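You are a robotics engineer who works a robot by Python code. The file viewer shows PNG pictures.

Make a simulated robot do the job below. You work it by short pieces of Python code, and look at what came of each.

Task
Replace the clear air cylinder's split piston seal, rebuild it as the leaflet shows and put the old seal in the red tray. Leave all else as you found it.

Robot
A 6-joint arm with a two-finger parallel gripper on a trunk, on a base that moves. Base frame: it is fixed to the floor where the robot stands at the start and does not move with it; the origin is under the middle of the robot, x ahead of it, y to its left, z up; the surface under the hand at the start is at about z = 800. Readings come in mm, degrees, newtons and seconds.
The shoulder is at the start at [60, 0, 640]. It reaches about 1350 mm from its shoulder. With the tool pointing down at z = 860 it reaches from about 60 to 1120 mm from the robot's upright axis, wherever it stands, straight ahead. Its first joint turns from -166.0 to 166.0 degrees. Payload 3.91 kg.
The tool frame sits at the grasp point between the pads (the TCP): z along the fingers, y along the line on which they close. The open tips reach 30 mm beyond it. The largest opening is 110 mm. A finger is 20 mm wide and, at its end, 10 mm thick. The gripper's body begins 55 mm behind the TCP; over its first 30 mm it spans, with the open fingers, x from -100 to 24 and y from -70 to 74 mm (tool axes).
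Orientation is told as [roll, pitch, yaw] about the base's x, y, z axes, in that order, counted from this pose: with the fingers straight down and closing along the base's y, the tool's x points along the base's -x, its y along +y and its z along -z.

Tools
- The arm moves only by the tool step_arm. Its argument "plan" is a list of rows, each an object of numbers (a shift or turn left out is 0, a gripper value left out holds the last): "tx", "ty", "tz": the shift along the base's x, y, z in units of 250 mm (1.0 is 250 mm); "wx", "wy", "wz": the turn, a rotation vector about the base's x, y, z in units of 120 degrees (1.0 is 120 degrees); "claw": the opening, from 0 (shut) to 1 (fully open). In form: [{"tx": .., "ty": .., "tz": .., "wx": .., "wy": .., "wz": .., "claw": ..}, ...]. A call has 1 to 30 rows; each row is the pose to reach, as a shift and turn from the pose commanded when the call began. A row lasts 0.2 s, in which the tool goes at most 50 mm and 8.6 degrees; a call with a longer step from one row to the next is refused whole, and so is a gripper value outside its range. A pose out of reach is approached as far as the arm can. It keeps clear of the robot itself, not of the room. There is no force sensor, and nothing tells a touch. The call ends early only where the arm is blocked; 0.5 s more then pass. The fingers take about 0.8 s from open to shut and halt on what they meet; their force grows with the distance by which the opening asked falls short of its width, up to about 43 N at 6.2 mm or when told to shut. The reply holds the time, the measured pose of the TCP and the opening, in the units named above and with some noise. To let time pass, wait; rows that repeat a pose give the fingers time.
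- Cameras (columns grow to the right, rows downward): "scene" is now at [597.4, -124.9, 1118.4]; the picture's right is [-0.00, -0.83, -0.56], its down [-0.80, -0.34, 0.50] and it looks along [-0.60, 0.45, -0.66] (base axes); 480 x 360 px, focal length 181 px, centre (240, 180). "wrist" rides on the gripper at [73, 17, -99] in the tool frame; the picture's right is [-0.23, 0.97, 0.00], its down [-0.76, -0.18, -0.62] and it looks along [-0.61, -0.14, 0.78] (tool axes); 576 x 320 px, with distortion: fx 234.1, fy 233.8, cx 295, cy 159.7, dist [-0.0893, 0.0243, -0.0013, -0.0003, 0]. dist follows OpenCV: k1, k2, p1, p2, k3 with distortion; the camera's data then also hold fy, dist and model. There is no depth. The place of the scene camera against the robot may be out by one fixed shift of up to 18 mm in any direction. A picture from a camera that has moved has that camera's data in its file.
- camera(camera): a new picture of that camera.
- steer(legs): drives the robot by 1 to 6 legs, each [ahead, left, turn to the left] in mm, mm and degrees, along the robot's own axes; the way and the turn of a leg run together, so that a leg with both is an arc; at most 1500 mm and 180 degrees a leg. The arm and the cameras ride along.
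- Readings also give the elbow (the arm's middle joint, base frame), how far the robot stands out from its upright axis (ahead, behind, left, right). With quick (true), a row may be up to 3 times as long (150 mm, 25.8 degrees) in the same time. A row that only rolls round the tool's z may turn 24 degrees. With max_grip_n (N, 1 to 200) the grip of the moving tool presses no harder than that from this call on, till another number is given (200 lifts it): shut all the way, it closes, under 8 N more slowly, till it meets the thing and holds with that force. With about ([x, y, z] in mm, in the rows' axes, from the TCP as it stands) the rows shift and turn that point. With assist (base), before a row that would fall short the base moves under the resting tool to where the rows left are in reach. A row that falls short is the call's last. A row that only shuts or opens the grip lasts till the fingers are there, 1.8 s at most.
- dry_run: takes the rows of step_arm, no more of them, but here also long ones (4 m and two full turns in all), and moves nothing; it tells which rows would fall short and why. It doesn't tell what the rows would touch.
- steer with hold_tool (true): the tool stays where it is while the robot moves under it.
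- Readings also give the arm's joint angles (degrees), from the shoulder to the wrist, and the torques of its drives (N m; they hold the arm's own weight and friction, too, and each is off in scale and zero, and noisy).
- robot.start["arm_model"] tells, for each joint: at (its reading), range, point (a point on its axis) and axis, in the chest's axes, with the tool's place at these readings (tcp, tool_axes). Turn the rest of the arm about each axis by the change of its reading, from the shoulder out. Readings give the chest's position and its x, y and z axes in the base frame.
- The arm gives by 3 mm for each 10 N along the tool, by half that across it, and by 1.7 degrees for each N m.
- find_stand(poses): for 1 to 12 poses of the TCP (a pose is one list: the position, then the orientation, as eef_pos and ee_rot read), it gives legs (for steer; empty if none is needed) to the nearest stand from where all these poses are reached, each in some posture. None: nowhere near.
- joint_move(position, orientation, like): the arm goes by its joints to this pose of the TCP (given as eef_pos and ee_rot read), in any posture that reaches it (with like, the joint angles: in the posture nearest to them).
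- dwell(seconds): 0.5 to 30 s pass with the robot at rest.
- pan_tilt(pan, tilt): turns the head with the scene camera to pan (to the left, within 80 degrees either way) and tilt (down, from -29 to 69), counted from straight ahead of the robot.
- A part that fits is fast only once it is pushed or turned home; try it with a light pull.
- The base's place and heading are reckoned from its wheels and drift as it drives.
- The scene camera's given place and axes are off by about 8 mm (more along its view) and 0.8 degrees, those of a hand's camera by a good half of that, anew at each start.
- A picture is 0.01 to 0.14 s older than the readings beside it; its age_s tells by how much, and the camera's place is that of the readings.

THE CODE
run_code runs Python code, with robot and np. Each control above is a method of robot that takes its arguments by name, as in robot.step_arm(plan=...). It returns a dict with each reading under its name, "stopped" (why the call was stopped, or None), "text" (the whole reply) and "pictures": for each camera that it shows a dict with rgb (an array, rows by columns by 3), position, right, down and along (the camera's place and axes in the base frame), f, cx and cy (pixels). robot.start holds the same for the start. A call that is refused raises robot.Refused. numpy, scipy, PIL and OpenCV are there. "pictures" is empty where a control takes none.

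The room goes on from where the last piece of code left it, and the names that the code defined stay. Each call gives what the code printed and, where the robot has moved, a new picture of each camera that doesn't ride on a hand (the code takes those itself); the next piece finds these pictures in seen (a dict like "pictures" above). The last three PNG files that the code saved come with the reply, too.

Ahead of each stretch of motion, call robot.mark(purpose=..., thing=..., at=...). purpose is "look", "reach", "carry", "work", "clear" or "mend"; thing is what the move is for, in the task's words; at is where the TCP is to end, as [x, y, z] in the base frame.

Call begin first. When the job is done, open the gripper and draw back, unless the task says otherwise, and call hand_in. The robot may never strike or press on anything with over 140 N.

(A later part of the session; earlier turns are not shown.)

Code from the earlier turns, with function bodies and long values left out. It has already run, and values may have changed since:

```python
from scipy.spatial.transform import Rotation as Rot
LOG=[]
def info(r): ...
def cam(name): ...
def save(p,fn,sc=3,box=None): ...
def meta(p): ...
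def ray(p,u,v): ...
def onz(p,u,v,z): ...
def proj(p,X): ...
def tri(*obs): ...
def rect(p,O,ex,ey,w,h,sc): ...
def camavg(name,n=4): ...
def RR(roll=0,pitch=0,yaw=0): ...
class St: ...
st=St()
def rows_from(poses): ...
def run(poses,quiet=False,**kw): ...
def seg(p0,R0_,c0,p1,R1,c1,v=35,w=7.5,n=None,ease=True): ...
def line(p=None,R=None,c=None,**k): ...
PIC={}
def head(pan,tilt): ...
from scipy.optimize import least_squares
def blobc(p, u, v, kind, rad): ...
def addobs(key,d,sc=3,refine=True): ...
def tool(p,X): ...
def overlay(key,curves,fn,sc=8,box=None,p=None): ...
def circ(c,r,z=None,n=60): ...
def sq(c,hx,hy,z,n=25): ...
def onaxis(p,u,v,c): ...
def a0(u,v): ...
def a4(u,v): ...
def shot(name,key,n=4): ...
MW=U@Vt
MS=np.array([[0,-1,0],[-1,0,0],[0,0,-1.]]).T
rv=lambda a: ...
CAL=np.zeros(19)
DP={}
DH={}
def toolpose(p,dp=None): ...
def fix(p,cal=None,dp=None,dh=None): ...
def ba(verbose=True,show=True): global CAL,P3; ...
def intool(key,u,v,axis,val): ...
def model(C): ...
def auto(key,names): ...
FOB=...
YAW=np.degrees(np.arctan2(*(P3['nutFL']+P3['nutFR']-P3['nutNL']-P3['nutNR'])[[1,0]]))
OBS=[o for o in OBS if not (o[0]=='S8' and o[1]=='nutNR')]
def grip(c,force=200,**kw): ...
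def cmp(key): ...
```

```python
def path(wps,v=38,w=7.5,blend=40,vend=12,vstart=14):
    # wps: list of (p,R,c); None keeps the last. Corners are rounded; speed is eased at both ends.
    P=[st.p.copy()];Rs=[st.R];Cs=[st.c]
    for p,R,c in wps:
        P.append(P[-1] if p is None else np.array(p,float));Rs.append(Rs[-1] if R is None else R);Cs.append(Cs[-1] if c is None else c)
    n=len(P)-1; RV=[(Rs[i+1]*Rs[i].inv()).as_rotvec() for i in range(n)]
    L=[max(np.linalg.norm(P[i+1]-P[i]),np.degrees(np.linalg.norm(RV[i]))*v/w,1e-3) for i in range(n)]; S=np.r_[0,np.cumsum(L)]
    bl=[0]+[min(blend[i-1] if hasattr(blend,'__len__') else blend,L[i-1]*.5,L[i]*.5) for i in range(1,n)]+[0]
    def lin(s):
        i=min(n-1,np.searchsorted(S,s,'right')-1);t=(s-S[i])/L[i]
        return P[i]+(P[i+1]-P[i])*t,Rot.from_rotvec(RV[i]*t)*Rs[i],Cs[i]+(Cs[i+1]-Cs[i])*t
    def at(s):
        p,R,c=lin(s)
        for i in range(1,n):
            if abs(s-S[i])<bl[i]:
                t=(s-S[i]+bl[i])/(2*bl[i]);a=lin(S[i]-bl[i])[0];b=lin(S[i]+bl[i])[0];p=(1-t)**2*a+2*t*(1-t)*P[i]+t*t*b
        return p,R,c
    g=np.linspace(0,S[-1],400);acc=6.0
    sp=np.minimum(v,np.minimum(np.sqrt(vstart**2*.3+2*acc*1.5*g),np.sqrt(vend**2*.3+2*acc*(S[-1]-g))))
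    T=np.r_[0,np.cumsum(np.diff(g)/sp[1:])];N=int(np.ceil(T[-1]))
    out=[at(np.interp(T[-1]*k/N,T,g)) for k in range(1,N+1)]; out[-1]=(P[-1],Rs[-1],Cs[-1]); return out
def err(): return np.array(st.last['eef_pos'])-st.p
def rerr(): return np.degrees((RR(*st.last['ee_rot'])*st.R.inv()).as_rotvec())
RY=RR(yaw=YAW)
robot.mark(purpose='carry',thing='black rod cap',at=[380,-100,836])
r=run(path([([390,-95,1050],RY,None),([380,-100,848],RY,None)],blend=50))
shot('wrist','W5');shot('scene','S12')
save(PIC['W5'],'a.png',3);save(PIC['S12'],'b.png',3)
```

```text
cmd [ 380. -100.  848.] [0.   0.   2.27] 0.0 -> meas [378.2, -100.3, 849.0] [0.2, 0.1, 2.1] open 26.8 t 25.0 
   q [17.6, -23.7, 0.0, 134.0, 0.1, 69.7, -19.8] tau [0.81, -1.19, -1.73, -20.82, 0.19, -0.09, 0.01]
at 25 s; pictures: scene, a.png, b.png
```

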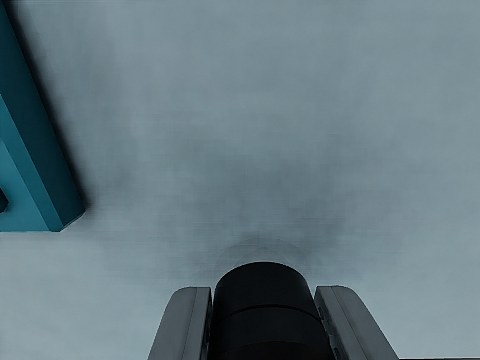

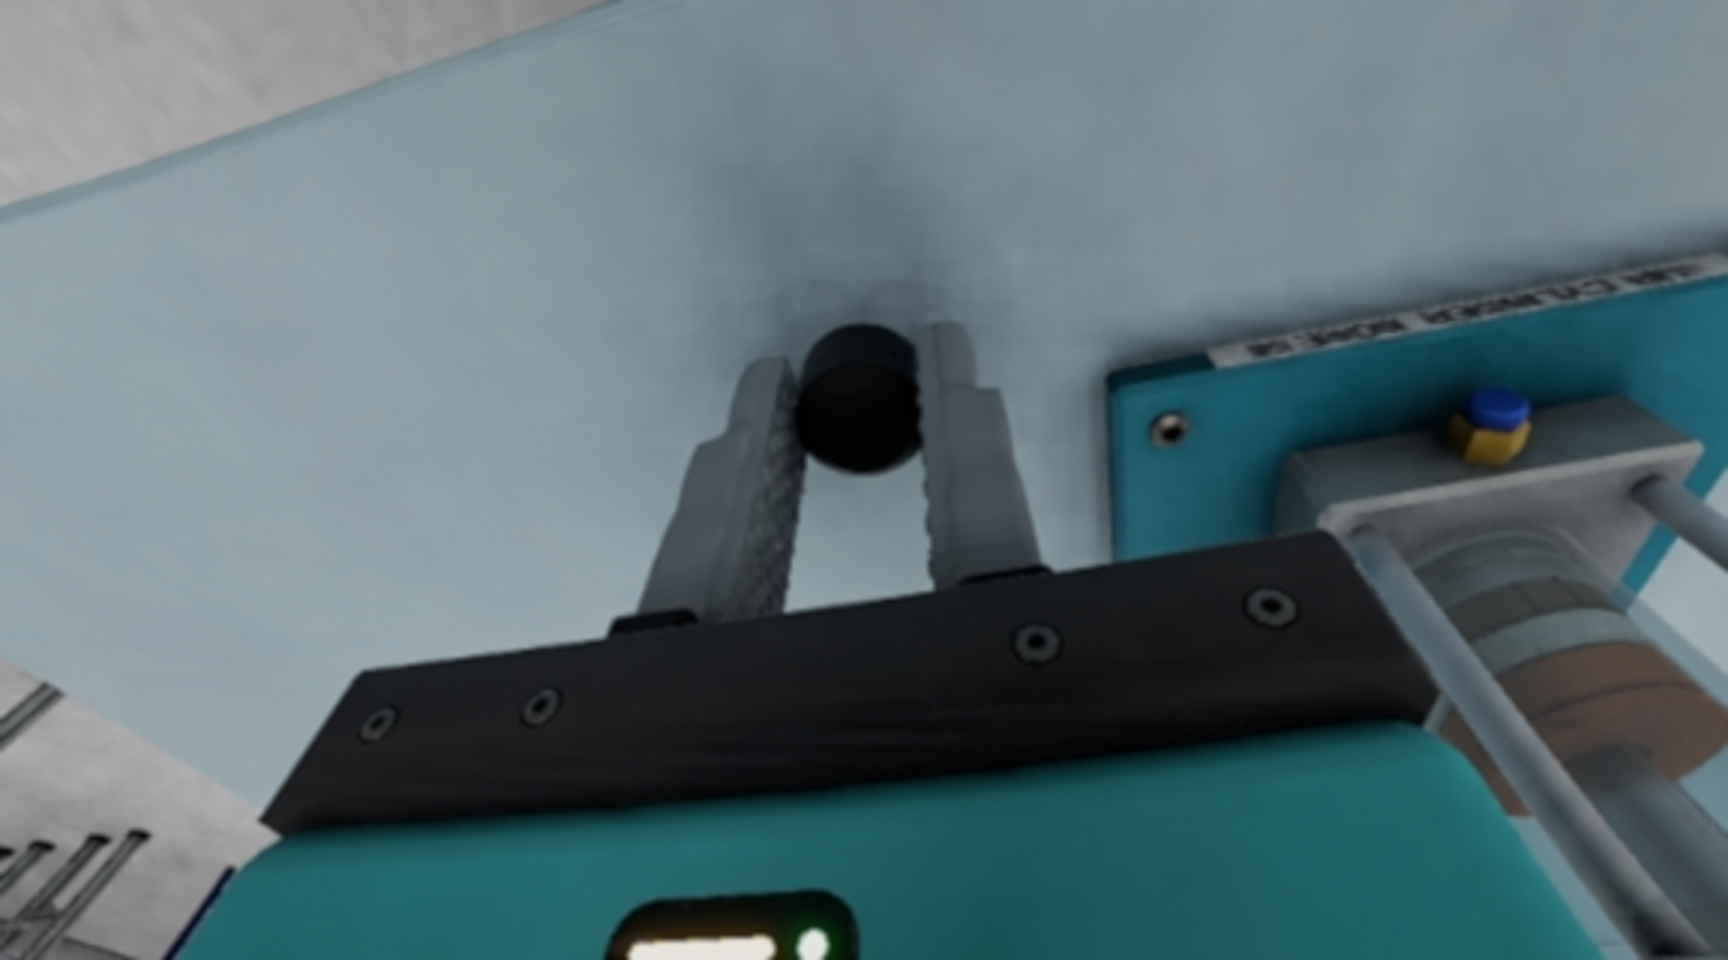

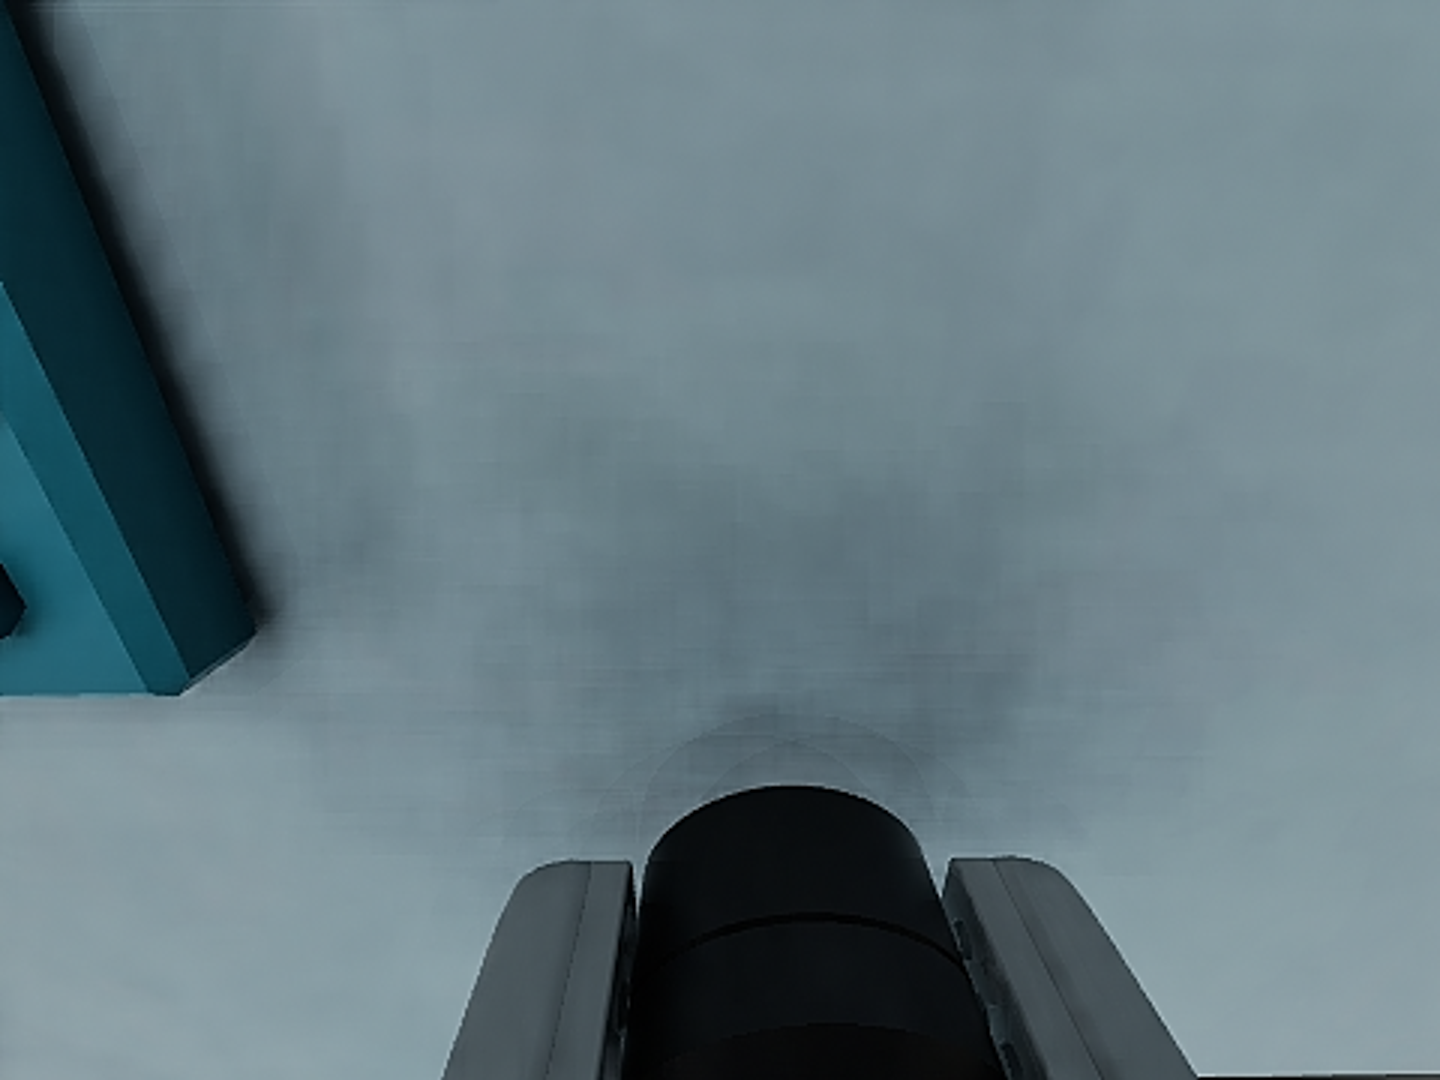

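```python
auto('W5',['holeNR'])
ba(show=False)
q1,q2=fix(PIC['W5']),fix(PIC['S12'])
print('plate bottom corner',tri((q1,1107/3,375/3),(q2,257/3,632/3)),'top',tri((q1,1110/3,388/3),(q2,182/3,694/3)))
print('block corners',tri((q1,1322/3,520/3),(fix(PIC['S4']),210+880/8,190+712/8)))
C=np.mean([P3[n] for n in P3 if n[:3]=='nut'],0);print(C)
overlay('W5',[circ(C,24,z) for z in (840,846,852,858,864,870,876,882)]+[circ(C,28,834)],'a.png',9,(420,130,576,320))
for u,v in [(800,787)]: print('cap rim',intool('S12',u/3,v/3,0,15.5))
print('cap rim',intool('W5',862/3,324/3,0,-11.5))
```

```text
W5 holeNR d -1.0 -4.3
  fing S6 1 -1 [ 1.28 -0.05]
  fing W1 -1 -1 [ 1.19 -0.38]
  fing W1 1 -1 [0.71 1.08]
  fing W1 -1 1 [-1.29  0.62]
  fing W0 -1 -1 [ 1.22 -0.13]
  fing S8 -1 -1 [-1.33 -0.16]
cost 23.63484824753202 239
cal [-1.76  6.99  3.57  0.   -0.07 -0.29 -7.31  8.34 -3.37  0.14 -0.02  0.04 -0.42 -1.44 -5.99 -1.24  0.69  0.18  0.4 ]
sd  [0.55 0.48 0.5  0.18 0.15 0.15 1.45 0.81 0.69 0.24 0.23 0.16 1.36 0.77 0.6  0.16 0.23 0.07 0.13]
pose 0 [-0.39  0.38 -0.28 -0.01 -0.01  0.05]
pose 1 [-0.07  0.49  0.28 -0.07  0.07 -0.06]
pose 2 [-0.35 -0.71 -0.04  0.02  0.01  0.02]
pose 4 [ 0.15 -0.26 -0.49  0.05 -0.   -0.  ]
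pose 7 [ 0.98  0.01  0.56  0.02 -0.02 -0.02]
nutFL [494.49  77.07 961.9 ] [0.53 0.58 0.5 ]
nutFR [497.21  11.87 961.84] [0.47 0.49 0.48]
nutNL [429.21  74.5  961.88] [0.55 0.58 0.5 ]
nutNR [431.86   9.14 961.91] [0.5  0.49 0.5 ]
plate bottom corner (array([398.23, -43.36, 801.82]), [0.3, 0.3]) top (array([397.06, -44.04, 810.62]), [0.6, 0.6])
block corners (array([424.95,  -0.62, 835.6 ]), [0.7, 0.7])
[463.19  43.14 961.88]
cap rim [ 15.5   -0.8  -32.12]
cap rim [-11.5    2.73 -33.69]
at 25 s; pictures: a.png
```

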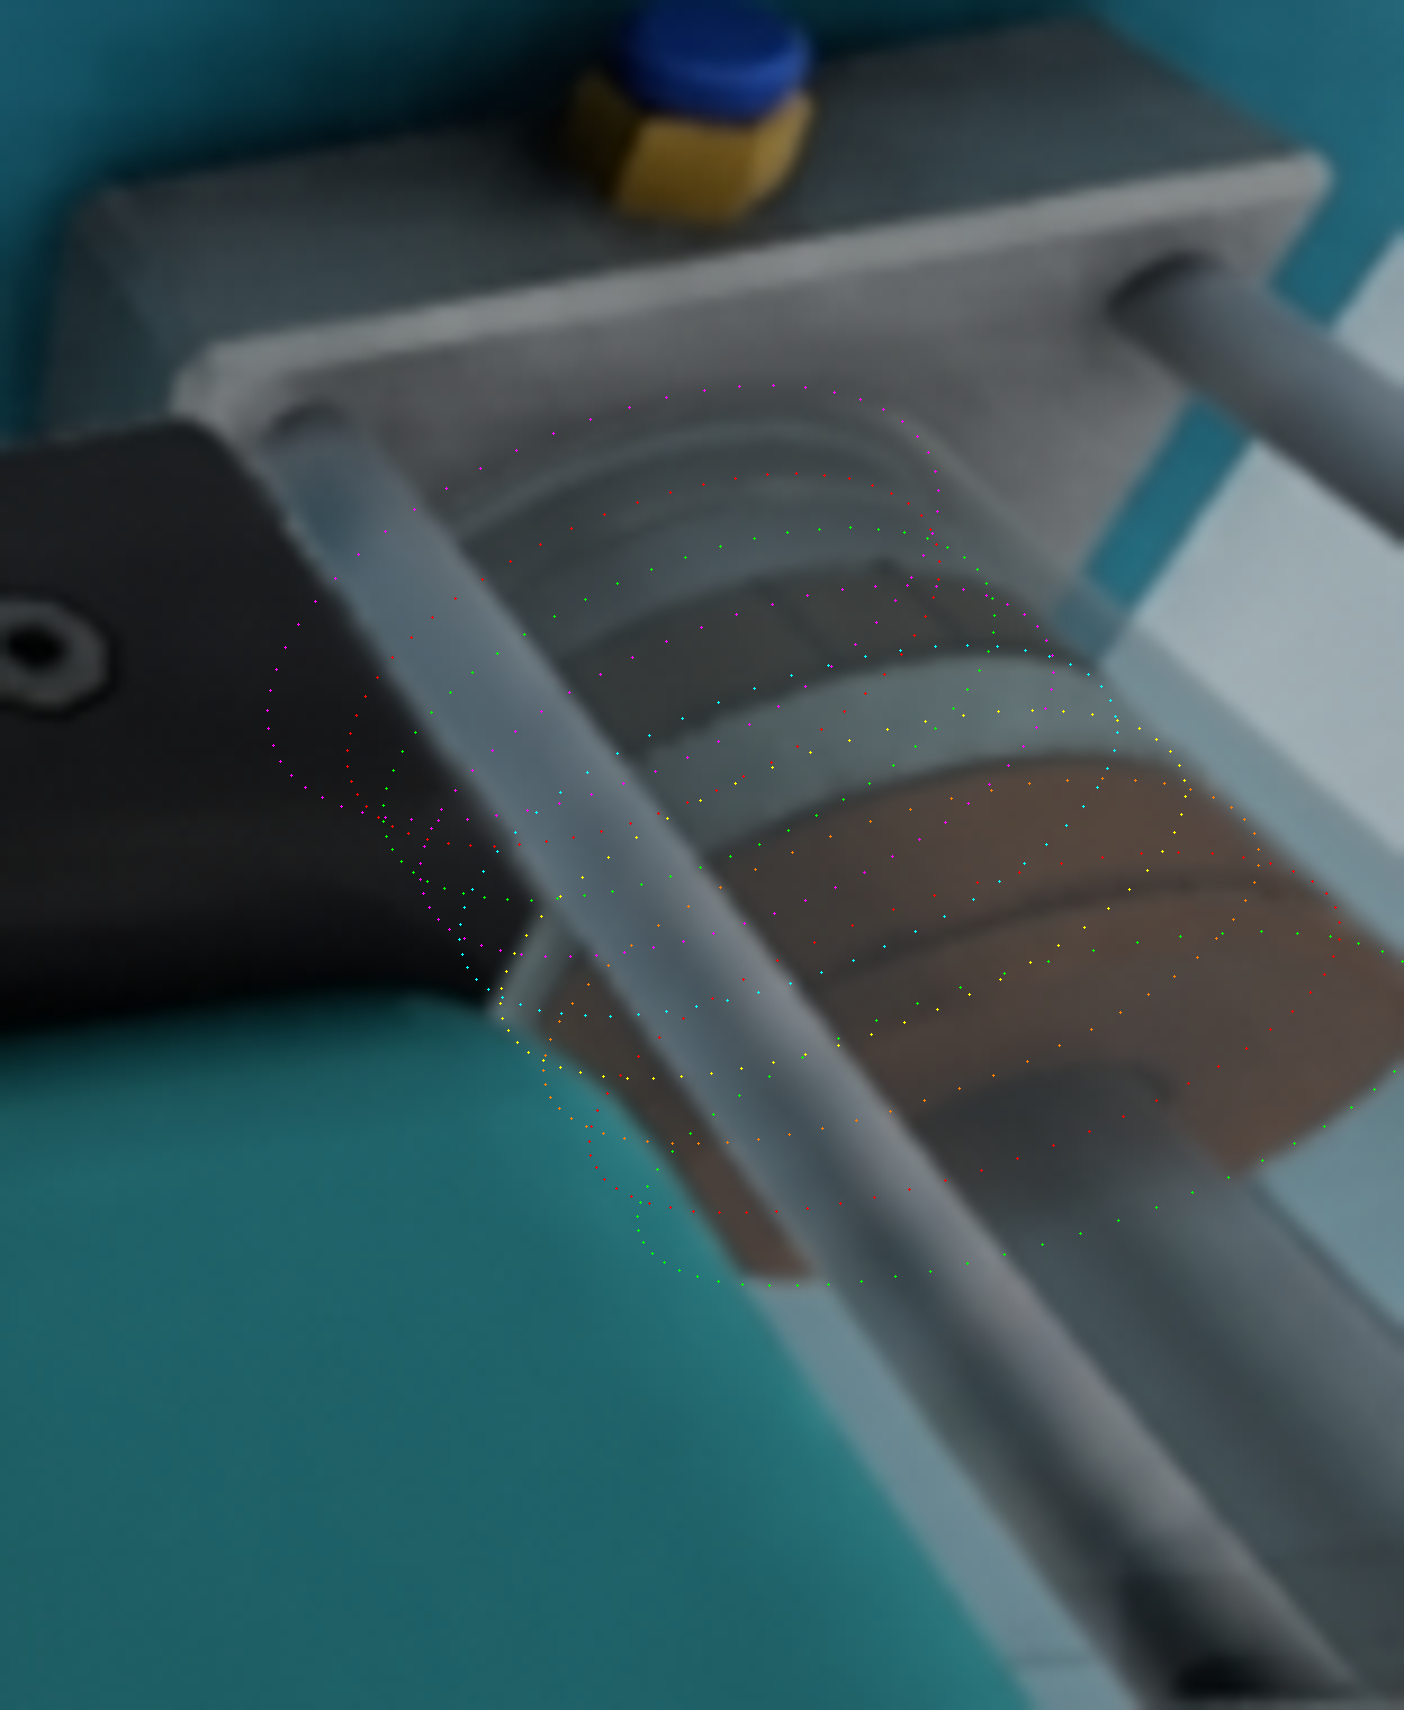

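```python
r=run(line([380,-100,832],v=5))
shot('scene','S13');save(PIC['S13'],'b.png',3)
```

```text
cmd [ 380. -100.  832.] [0.   0.   2.27] 0.0 -> meas [380.5, -100.8, 832.6] [0.2, 0.1, 2.1] open 26.8 t 26.3 
   q [17.5, -23.1, 0.0, 135.4, 0.1, 67.8, -19.7] tau [-0.33, -1.04, -1.29, -19.27, 0.13, -0.39, 0.17]
at 26 s; pictures: scene, b.png
```

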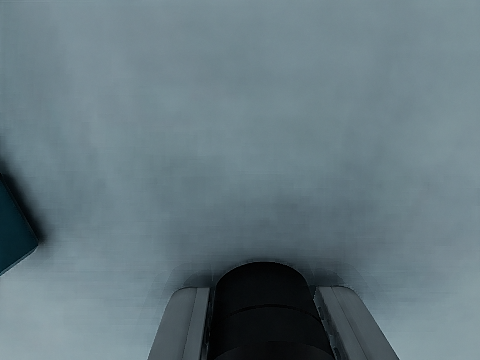

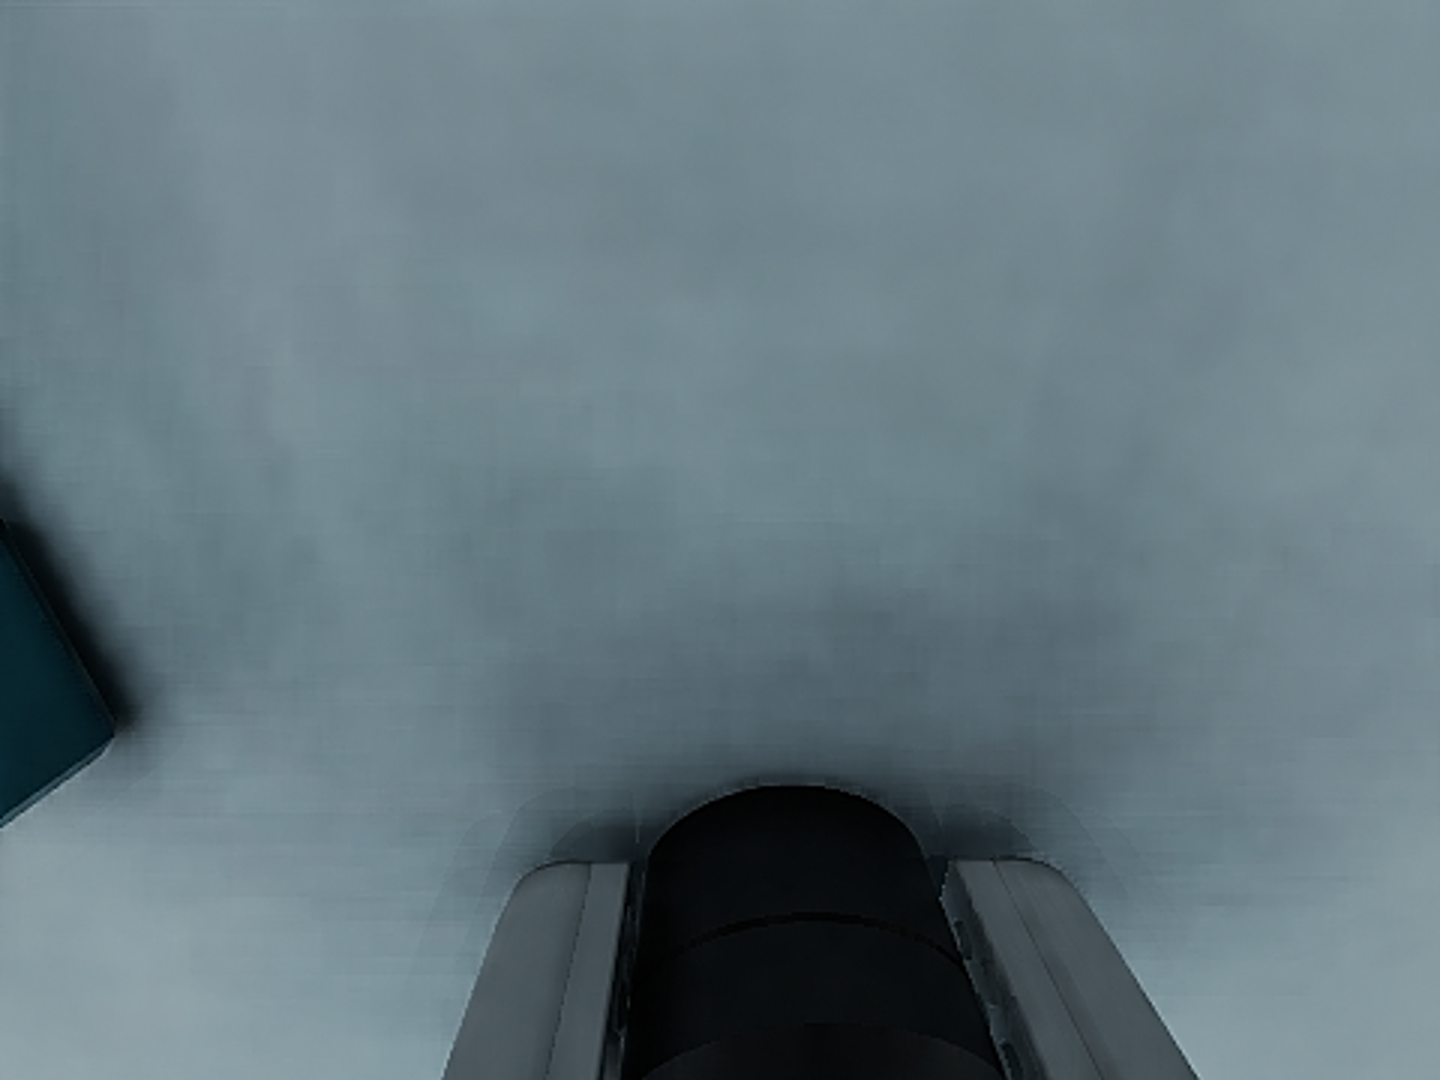

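```python
PARK={'cap':dict(read=np.array(st.last['eef_pos']),cmd=st.p.copy())}
robot.mark(purpose='clear',thing='black rod cap',at=[380,-100,880])
r=grip(38,quiet=True)
N=P3['nutNR']
robot.mark(purpose='reach',thing='near right nut',at=[N[0],N[1],979])
ps=path([([380,-100,880],RR(yaw=-8),38),([385,-85,1030],RR(yaw=-85),38),([N[0],N[1],1035],RR(yaw=-150),36),([N[0],N[1],1002],RR(yaw=-162),36)],w=8.3,blend=[30,50,25])
print(len(ps)); d=robot.dry_run(plan=rows_from(ps[:30])); print(d['text'])
r=run(ps)
shot('wrist','W6');shot('scene','S14')
cv=[circ(P3[n],14,n=30) for n in P3 if n[:3]=='nut']+[circ(P3[n],3.5,n=12) for n in P3 if n[:4]=='hole']
overlay('W6',cv,'a.png',3);overlay('S14',cv,'b.png',3)
```

```text
24
every row is in reach
cmd [ 431.86    9.14 1002.  ] [   0.    0. -162.] 36 -> meas [430.4, 7.0, 1003.4] [-0.1, -0.2, -162.1] open 36.2 t 32.1 
   q [-1.3, -22.0, 0.0, 116.6, 0.1, 85.5, 163.3] tau [0.77, -3.35, -1.03, -19.59, 0.29, -0.2, 0.07]
at 32 s; pictures: scene, a.png, b.png
```

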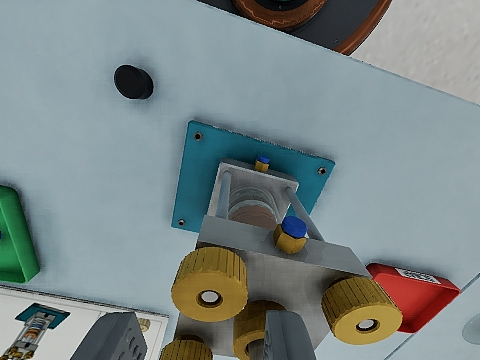

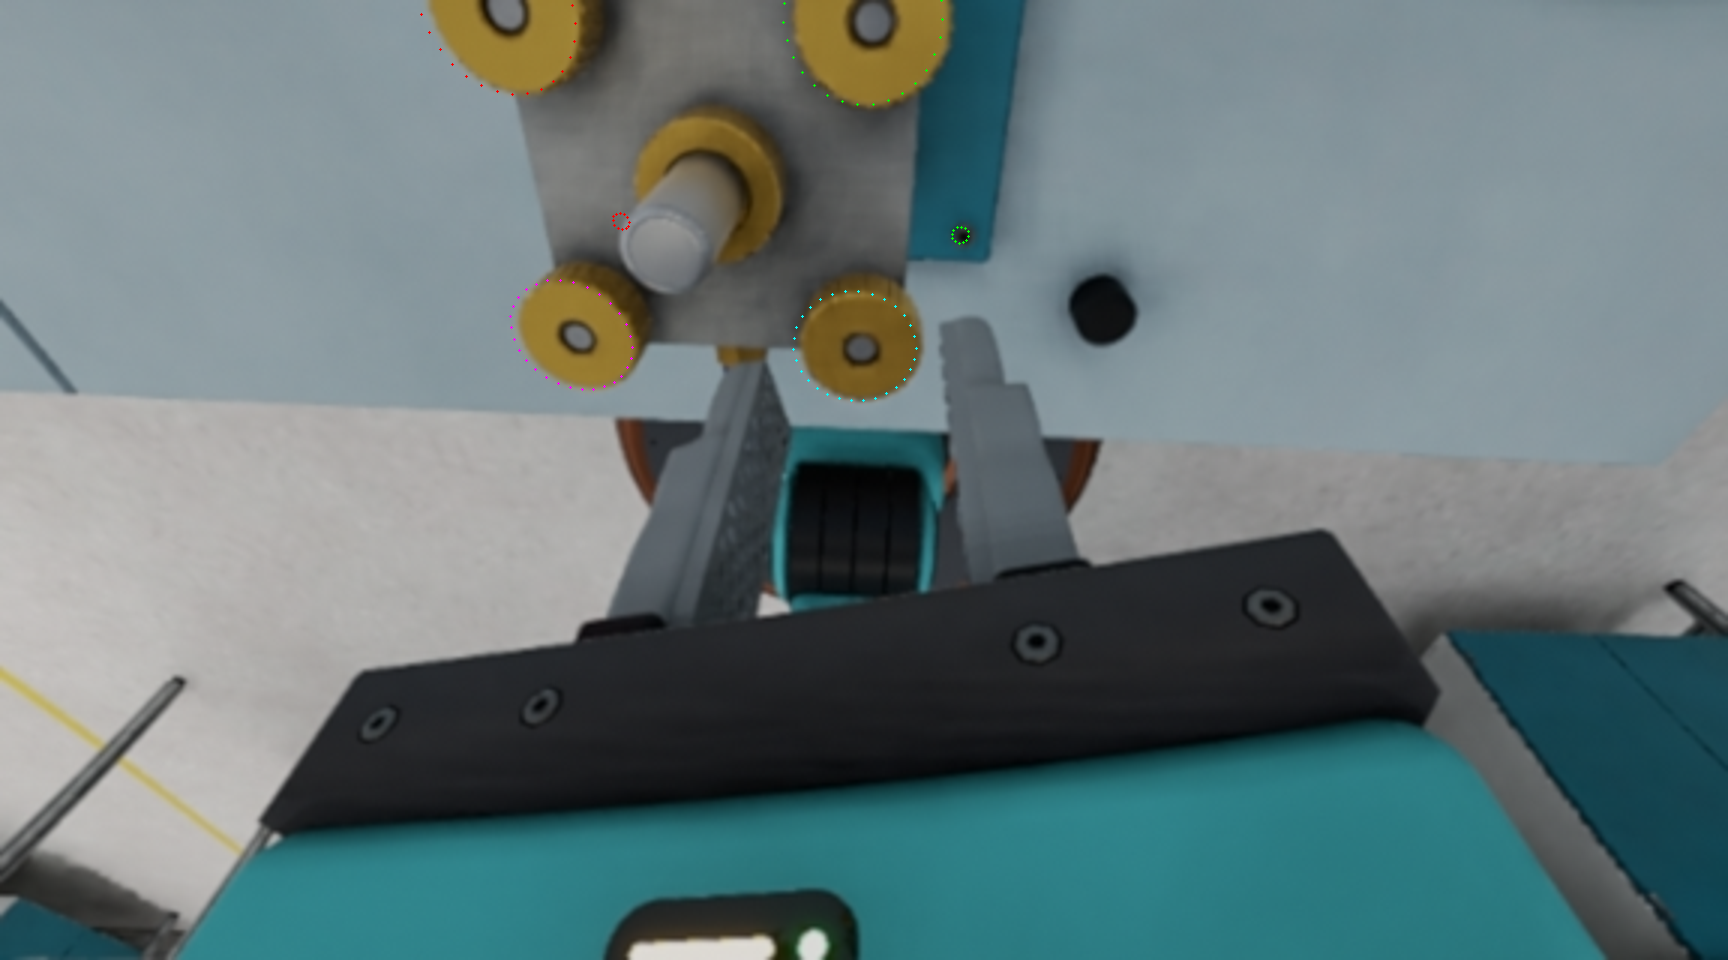

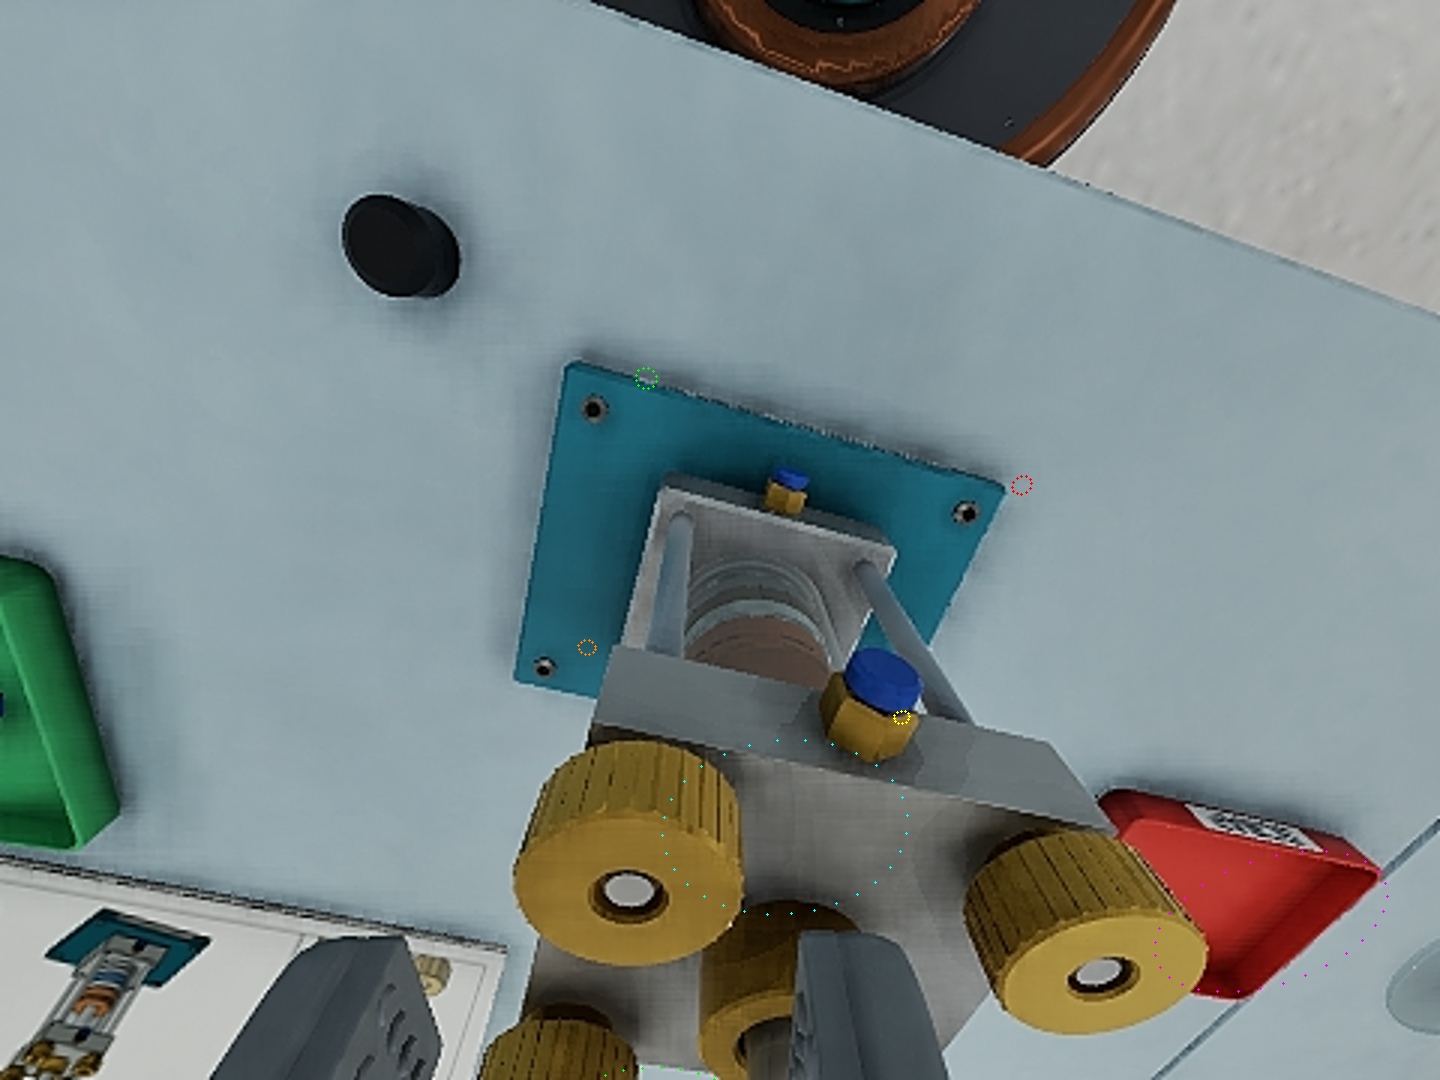

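```python
import inspect
CAL=np.r_[CAL,CAL[6:9]];CAL[6:9]=0
def fix(p,cal=None,dp=None,dh=None):
    cal=CAL if cal is None else cal; dh=DH.get(p['key'],np.zeros(2)) if dh is None else dh
    t,R=toolpose(p,dp); q=dict(p)
    if p['cam']=='wrist': pos=np.array([-73.2,16,99])+cal[:3]; M=MW@rv(cal[3:6]).as_matrix(); sh=0
    else:
        H=rv(cal[9:12])*rv([p['head'][0]+dh[0],0,0])*rv([0,p['head'][1]+dh[1],0])
        pos=np.array([85.4,-0.7,130])+cal[6:9]+H.apply(np.array([24,0,-118.6])+cal[12:15]); M=H.as_matrix()@MS@rv(cal[15:18]).as_matrix(); sh=cal[19:22]
    q['position']=t+R.apply(pos)+sh; q['right'],q['down'],q['along']=(R.as_matrix()@M).T; q['T']=(t,R)
    return q
from scipy.sparse import lil_matrix
def ba(verbose=True,show=True):
    global CAL,P3
    names=sorted({o[1] for o in OBS}); X0=[]
    keys=sorted({o[0] for o in OBS}|{o[0] for o in FOB}); aids=sorted({PIC[k]['aid'] for k in keys}); hk=[k for k in keys if PIC[k]['cam']=='scene']
    for n in names:
        if n in P3: X0.append(P3[n]); continue
        ob=[(fix(PIC[o[0]]),o[2],o[3]) for o in OBS if o[1]==n]
        X0.append(tri(*ob)[0] if len(ob)>1 else onz(*ob[0],810))
    n1=22;n2=n1+6*len(aids);n3=n2+2*len(hk)
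    byk={k:[o for o in OBS if o[0]==k] for k in keys}; cache={}
    def res(x,det=False):
        cal=x[:n1];dp=dict(zip(aids,x[n1:n2].reshape(-1,6)));dh=dict(zip(hk,x[n2:n3].reshape(-1,2)));P=dict(zip(names,x[n3:].reshape(-1,3)))
        F={}
        for k in keys:
            a,b=dp[PIC[k]['aid']],dh.get(k,np.zeros(2)); h=(k,cal.tobytes(),a.tobytes(),b.tobytes())
            if h not in cache: cache[h]=fix(PIC[k],cal.copy(),a.copy(),b.copy())
            F[k]=cache[h]
        r=[]
        for k in keys:
            ob=byk[k]
            if not ob: continue
            e=proj(F[k],[P[o[1]] for o in ob])-[o[2:4] for o in ob]; r+=list((e/np.array([[o[4]] for o in ob])).ravel())
            if det:
                for o,ee in zip(ob,e):
                    if np.hypot(*ee)>0.8: print('  res',k,o[1],ee)
        for k,sx,sy,u,v in FOB:
            t,R=F[k]['T']; e=proj(F[k],t+R.apply([sx*(9+cal[18]),sy*PIC[k]['open']/2,-30]))[0]-(u/3,v/3); r+=list(e/1.0)
            if det and np.hypot(*e)>1.5: print('  fing',k,sx,sy,e)
        r+=list(cal/np.array([4,4,4,.5,.5,.5,3,3,3,.5,.5,.5,6,6,8,.8,.8,.8,2,10,10,10]))
        r+=list((x[n1:n2].reshape(-1,6)/[.7,.7,.7,.12,.12,.12]).ravel())+list(x[n2:n3]/0.06)
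        for g in ('nut','hole','tie'):
            zs=np.array([P[n][2] for n in names if n.startswith(g)])
            if len(zs): r+=list((zs-zs.mean())/0.2)
        return np.array(r)
    x0=np.r_[CAL,np.ravel([DP.get(a,np.zeros(6)) for a in aids]),np.ravel([DH.get(k,np.zeros(2)) for k in hk]),np.ravel(X0)]
    so=least_squares(res,x0,loss='soft_l1',max_nfev=20,ftol=1e-4); x=so.x; CAL=x[:n1];DP.update(zip(aids,x[n1:n2].reshape(-1,6)));DH.update(zip(hk,x[n2:n3].reshape(-1,2)));P3=dict(zip(names,x[n3:].reshape(-1,3)))
    sd=np.sqrt(np.diag(np.linalg.pinv(so.jac.T@so.jac)))
    if verbose:
        res(x,True);print('cost',so.cost,len(so.fun));print('cal',CAL);print('sd ',sd[:n1])
        for a in aids: print('pose',a,DP[a])
        for n,s_ in zip(names,sd[n3:].reshape(-1,3)):
            if show or n[:3] in('nut','tie'): print(n,P3[n],s_)
auto('W6',['nutNR','nutNL','holeNR']);auto('S14',['nutNR','nutNL','holeNR','holeNL','holeFR'])
OBS+=[('W6','nutFR',873/3,21/3,0.6)]
FOB+=[('S14',1,1,405,937),('S14',-1,1,441,1044),('S14',1,-1,800,932),('W6',-1,-1,762,362),('W6',1,-1,791,428),('W6',-1,1,940,324)]
ba()
```

```text
W6 nutNR d 2.1 0.2
W6 nutNL d 2.0 -0.2
W6 holeNR d 1.1 -0.0
S14 nutNR d 0.2 -2.9
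S14 nutNL d 0.6 -2.4
S14 holeNR d -0.1 -1.3
S14 holeNL d -0.1 -0.7
S14 holeFR d -0.5 -0.9
  fing S14 -1 1 [1.89 1.38]
  fing S14 1 -1 [-1.89  0.74]
  fing W6 -1 -1 [ 2.46 -0.53]
  fing W6 1 -1 [1.49 0.99]
cost 30.242671068329287 280
cal [-1.81  6.9   3.34 -0.05 -0.05 -0.29 -1.19  0.83 -0.27  0.14 -0.08  0.06 -0.33 -1.71 -5.87 -1.29  0.7   0.18  0.37 -6.62  7.65 -3.08]
sd  [0.41 0.39 0.45 0.1  0.12 0.14 1.29 0.73 2.9  0.23 0.17 0.16 1.25 0.73 0.59 0.15 0.22 0.06 0.14 0.19 0.15 2.97]
pose 0 [-0.37  0.34 -0.17 -0.01  0.01  0.01]
pose 1 [-0.08  0.26  0.18 -0.08  0.06 -0.08]
pose 2 [-0.39 -1.1  -0.07  0.01  0.    0.01]
pose 4 [ 0.14 -0.68 -0.51  0.04 -0.02 -0.02]
pose 7 [ 1.54 -0.03  0.64  0.02 -0.02 -0.02]
pose 10 [-0.03  0.95  0.    0.02  0.02  0.12]
holeFL [516.48 116.15 813.61] [0.63 0.83 0.87]
holeFR [522.53 -26.29 813.59] [0.52 0.56 0.86]
holeNL [404.13 111.51 813.61] [0.67 0.86 0.87]
holeNR [409.81 -30.94 813.57] [0.5  0.52 0.86]
l3 [ 868.12 -215.98 1037.7 ] [3.34 1.61 2.26]
l4 [ 867.66 -315.57 1037.73] [3.78 3.47 2.42]
leafL [734.9   -9.23 805.72] [1.32 1.3  2.31]
leafR [ 736.43 -425.35  804.48] [1.94 3.28 3.5 ]
nutFL [494.53  76.65 961.98] [0.46 0.64 0.45]
nutFR [497.22  11.46 961.92] [0.39 0.53 0.43]
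nutNL [429.3   74.01 961.9 ] [0.45 0.62 0.42]
nutNR [431.88   8.81 962.02] [0.39 0.52 0.43]
ring [ 620.9  -277.64  811.17] [1.23 1.43 2.48]
tcorner [ 317.21 -459.67  803.17] [2.08 5.84 5.11]
at 32 s; pictures: none, as the robot has not moved
```

```python
def locate(wn=(),sn=(),tag=None,show=False):
    # true tool pose from known marks in the two pictures
    tag=tag or str(len(LOG)); ob=[]
    for camn,key,names in (('wrist','W_'+tag,wn),('scene','S_'+tag,sn)):
        p=shot(camn,key,3); q=fix(p,dp=np.zeros(6))
        for n in names:
            u,v=proj(q,P3[n])[0]; sc=q['f']/((P3[n]-q['position'])@q['along']); h,w=p['rgb'].shape[:2]
            kind='nut' if n[:3]=='nut' else 'hole'; rad=int(max(5,round(sc*(8.5 if kind=='nut' else 7.5))))
            if not(rad<u<w-rad and rad<v<h-rad): continue
            try:
                u2,v2=blobc(p,u,v,kind,rad); u2,v2=blobc(p,u2,v2,kind,rad)
            except Exception as e: continue
            if np.hypot(u2-u,v2-v)/sc<3.2: ob.append((key,n,u2,v2))
    def res(x): return np.r_[np.ravel([(proj(fix(PIC[k],dp=x),P3[n])[0]-(u,v))/0.35 for k,n,u,v in ob]),x/[.8,.8,.8,.12,.12,.12]]
    so=least_squares(res,np.zeros(6),loss='soft_l1'); DP[len(LOG)]=so.x
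    t,R=toolpose(PIC['W_'+tag]); e=so.fun[:-6].reshape(-1,2)*.35
    print('true',t,R.as_euler('xyz',degrees=True),'dp',so.x[:3],[(k[0]+n,round(float(np.hypot(*x)),1)) for (k,n,_,_),x in zip(ob,e)])
    st.t,st.tR,st.ob,st.W,st.S=t,R,ob,'W_'+tag,'S_'+tag
    return t
N=P3['nutNR'];t=toolpose(PIC['W6'])[0]
r=run(line(st.p+np.r_[(N-t)[:2],979.8-t[2]],v=8))
locate(['nutNL','nutFR','nutFL','holeNR','nutNR'],['holeNR','holeNL','holeFR','nutNL'])
save(PIC[st.W],'a.png',3);save(PIC[st.S],'b.png',3)
```

```text
cmd [433.38   9.99 978.4 ] [   0.    0. -162.] 36.0 -> meas [432.9, 9.9, 978.5] [-0.1, -0.1, -162.0] open 36.2 t 33.3 
   q [-1.4, -21.8, 0.0, 118.9, 0.1, 83.0, 163.3] tau [1.16, -3.67, -1.52, -20.31, 0.08, 0.19, 0.11]
true [432.47   8.62 980.08] [  -0.1    -0.11 -162.02] dp [-0.43 -1.28  1.58] [('WnutNL', 0.1), ('WholeNR', 0.1), ('WnutNR', 0.1), ('SholeNR', 0.2), ('SholeNL', 0.1), ('SholeFR', 0.0)]
at 33 s; pictures: scene, a.png, b.png
```

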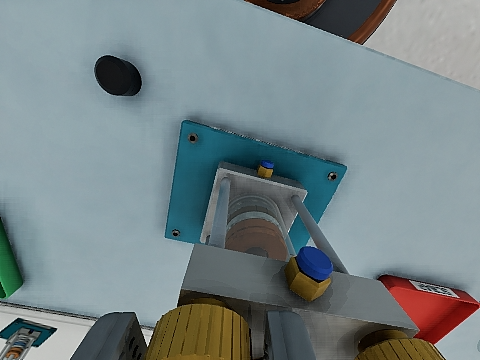

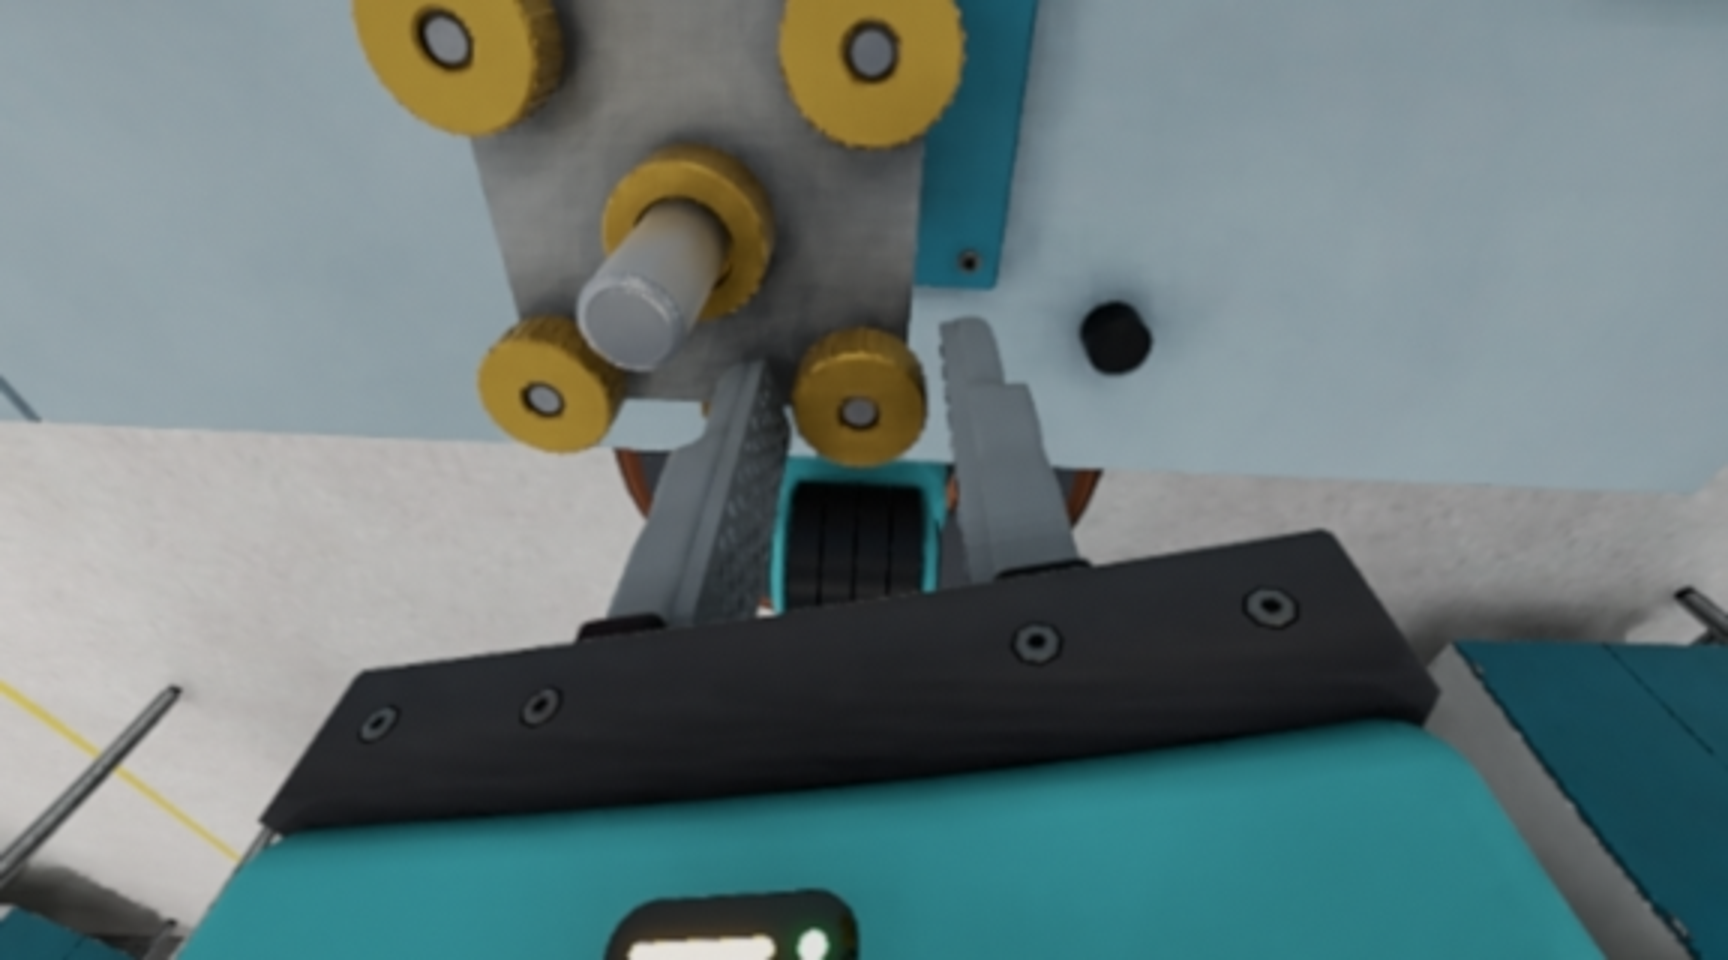

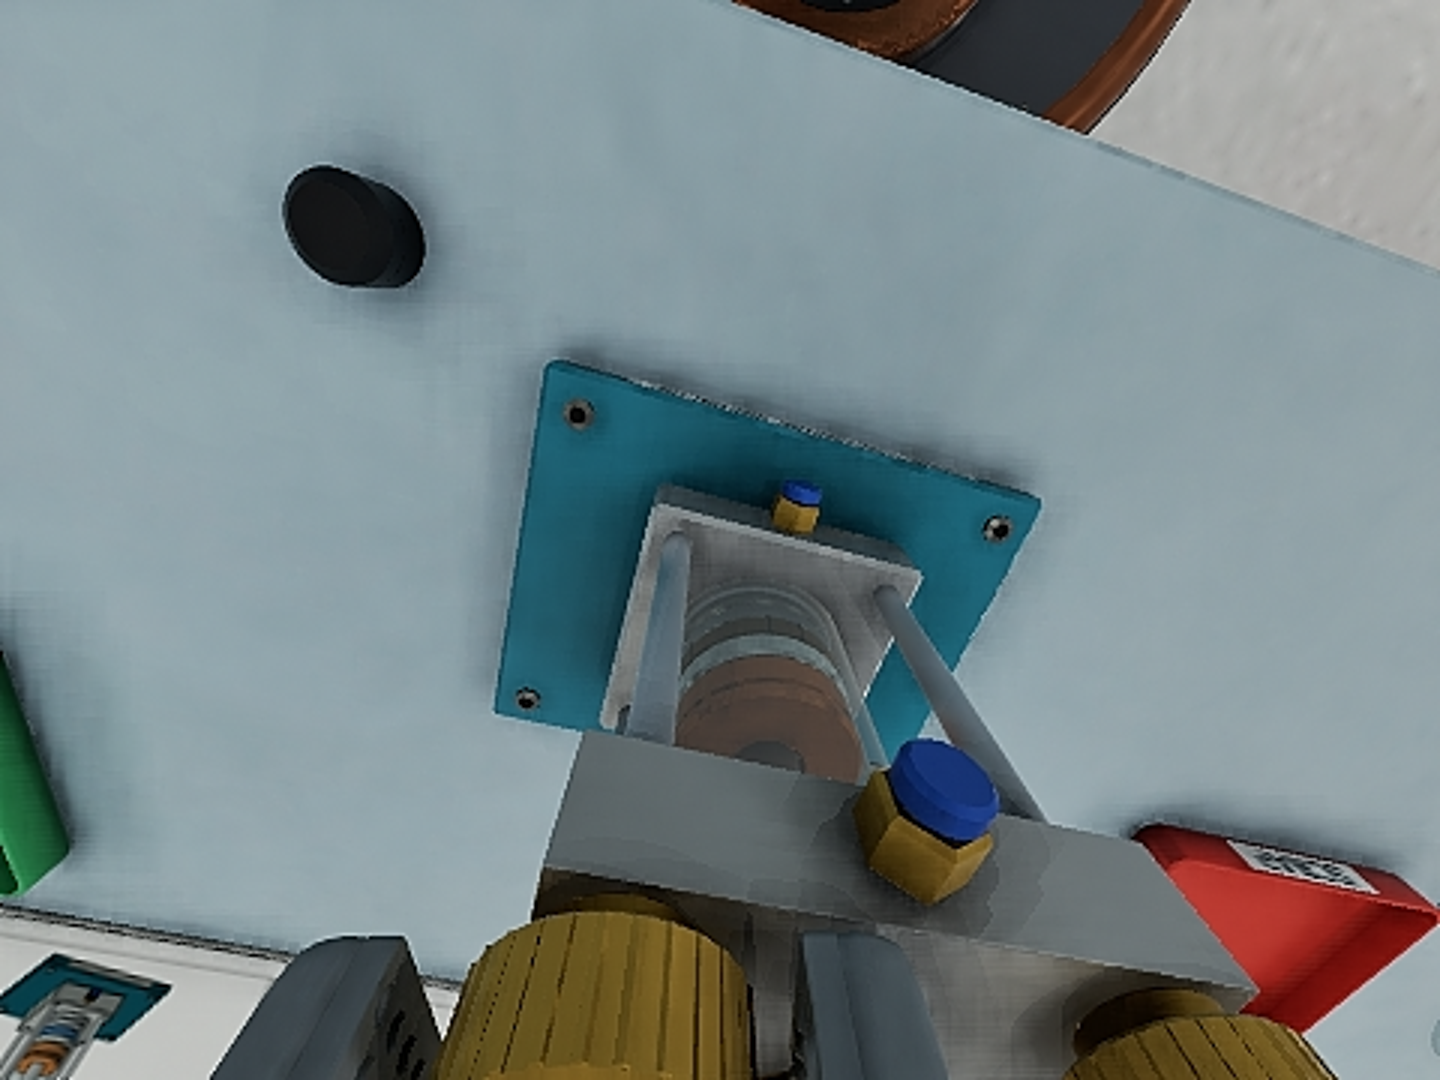

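```python
def roll(y0,y1,step=20,dz=0):
    n=int(np.ceil(abs(y1-y0)/step))+1
    w=np.r_[0.5,np.ones(n-2),0.5]; t=np.cumsum(w)/w.sum()
    return [(st.p+[0,0,dz*k],RR(yaw=y0+(y1-y0)*k),st.c) for k in t]
robot.mark(purpose='work',thing='near right nut',at=[431.9,8.8,980])
r=grip(0)
st.p0=st.p.copy()
r=run(roll(-162,162))
locate(['holeNR','holeFR','holeNL','nutNL','nutFR','nutFL'],['holeNR','holeNL','holeFR'])
save(PIC[st.W],'a.png',3);save(PIC[st.S],'b.png',3)
```

```text
cmd [433.38   9.99 978.4 ] [   0.    0. -162.] 0 -> meas [433.0, 10.2, 978.4] [-0.2, -0.2, -162.0] open 26.0 t 33.9 
   q [-1.4, -21.7, 0.0, 118.8, 0.1, 83.0, 163.3] tau [0.96, -3.21, -1.37, -20.97, -0.28, -0.37, 0.09]
cmd [433.38   9.99 978.4 ] [  0.   0. 162.] 0 -> meas [432.1, 8.6, 982.0] [-0.4, -0.1, 162.1] open 26.0 t 38.0 
   q [-1.2, -21.9, 0.0, 118.8, 0.3, 83.0, -160.9] tau [0.31, -4.31, -0.88, -18.24, 0.33, 1.2, 0.14]
true [432.4    8.26 981.46] [ -0.31  -0.11 161.71] dp [ 0.3  -0.34 -0.54] [('WholeNR', 0.2), ('WnutNL', 0.2), ('WnutFR', 0.2), ('WnutFL', 0.2), ('SholeNR', 0.3), ('SholeNL', 0.1)]
at 38 s; pictures: scene, a.png, b.png
```

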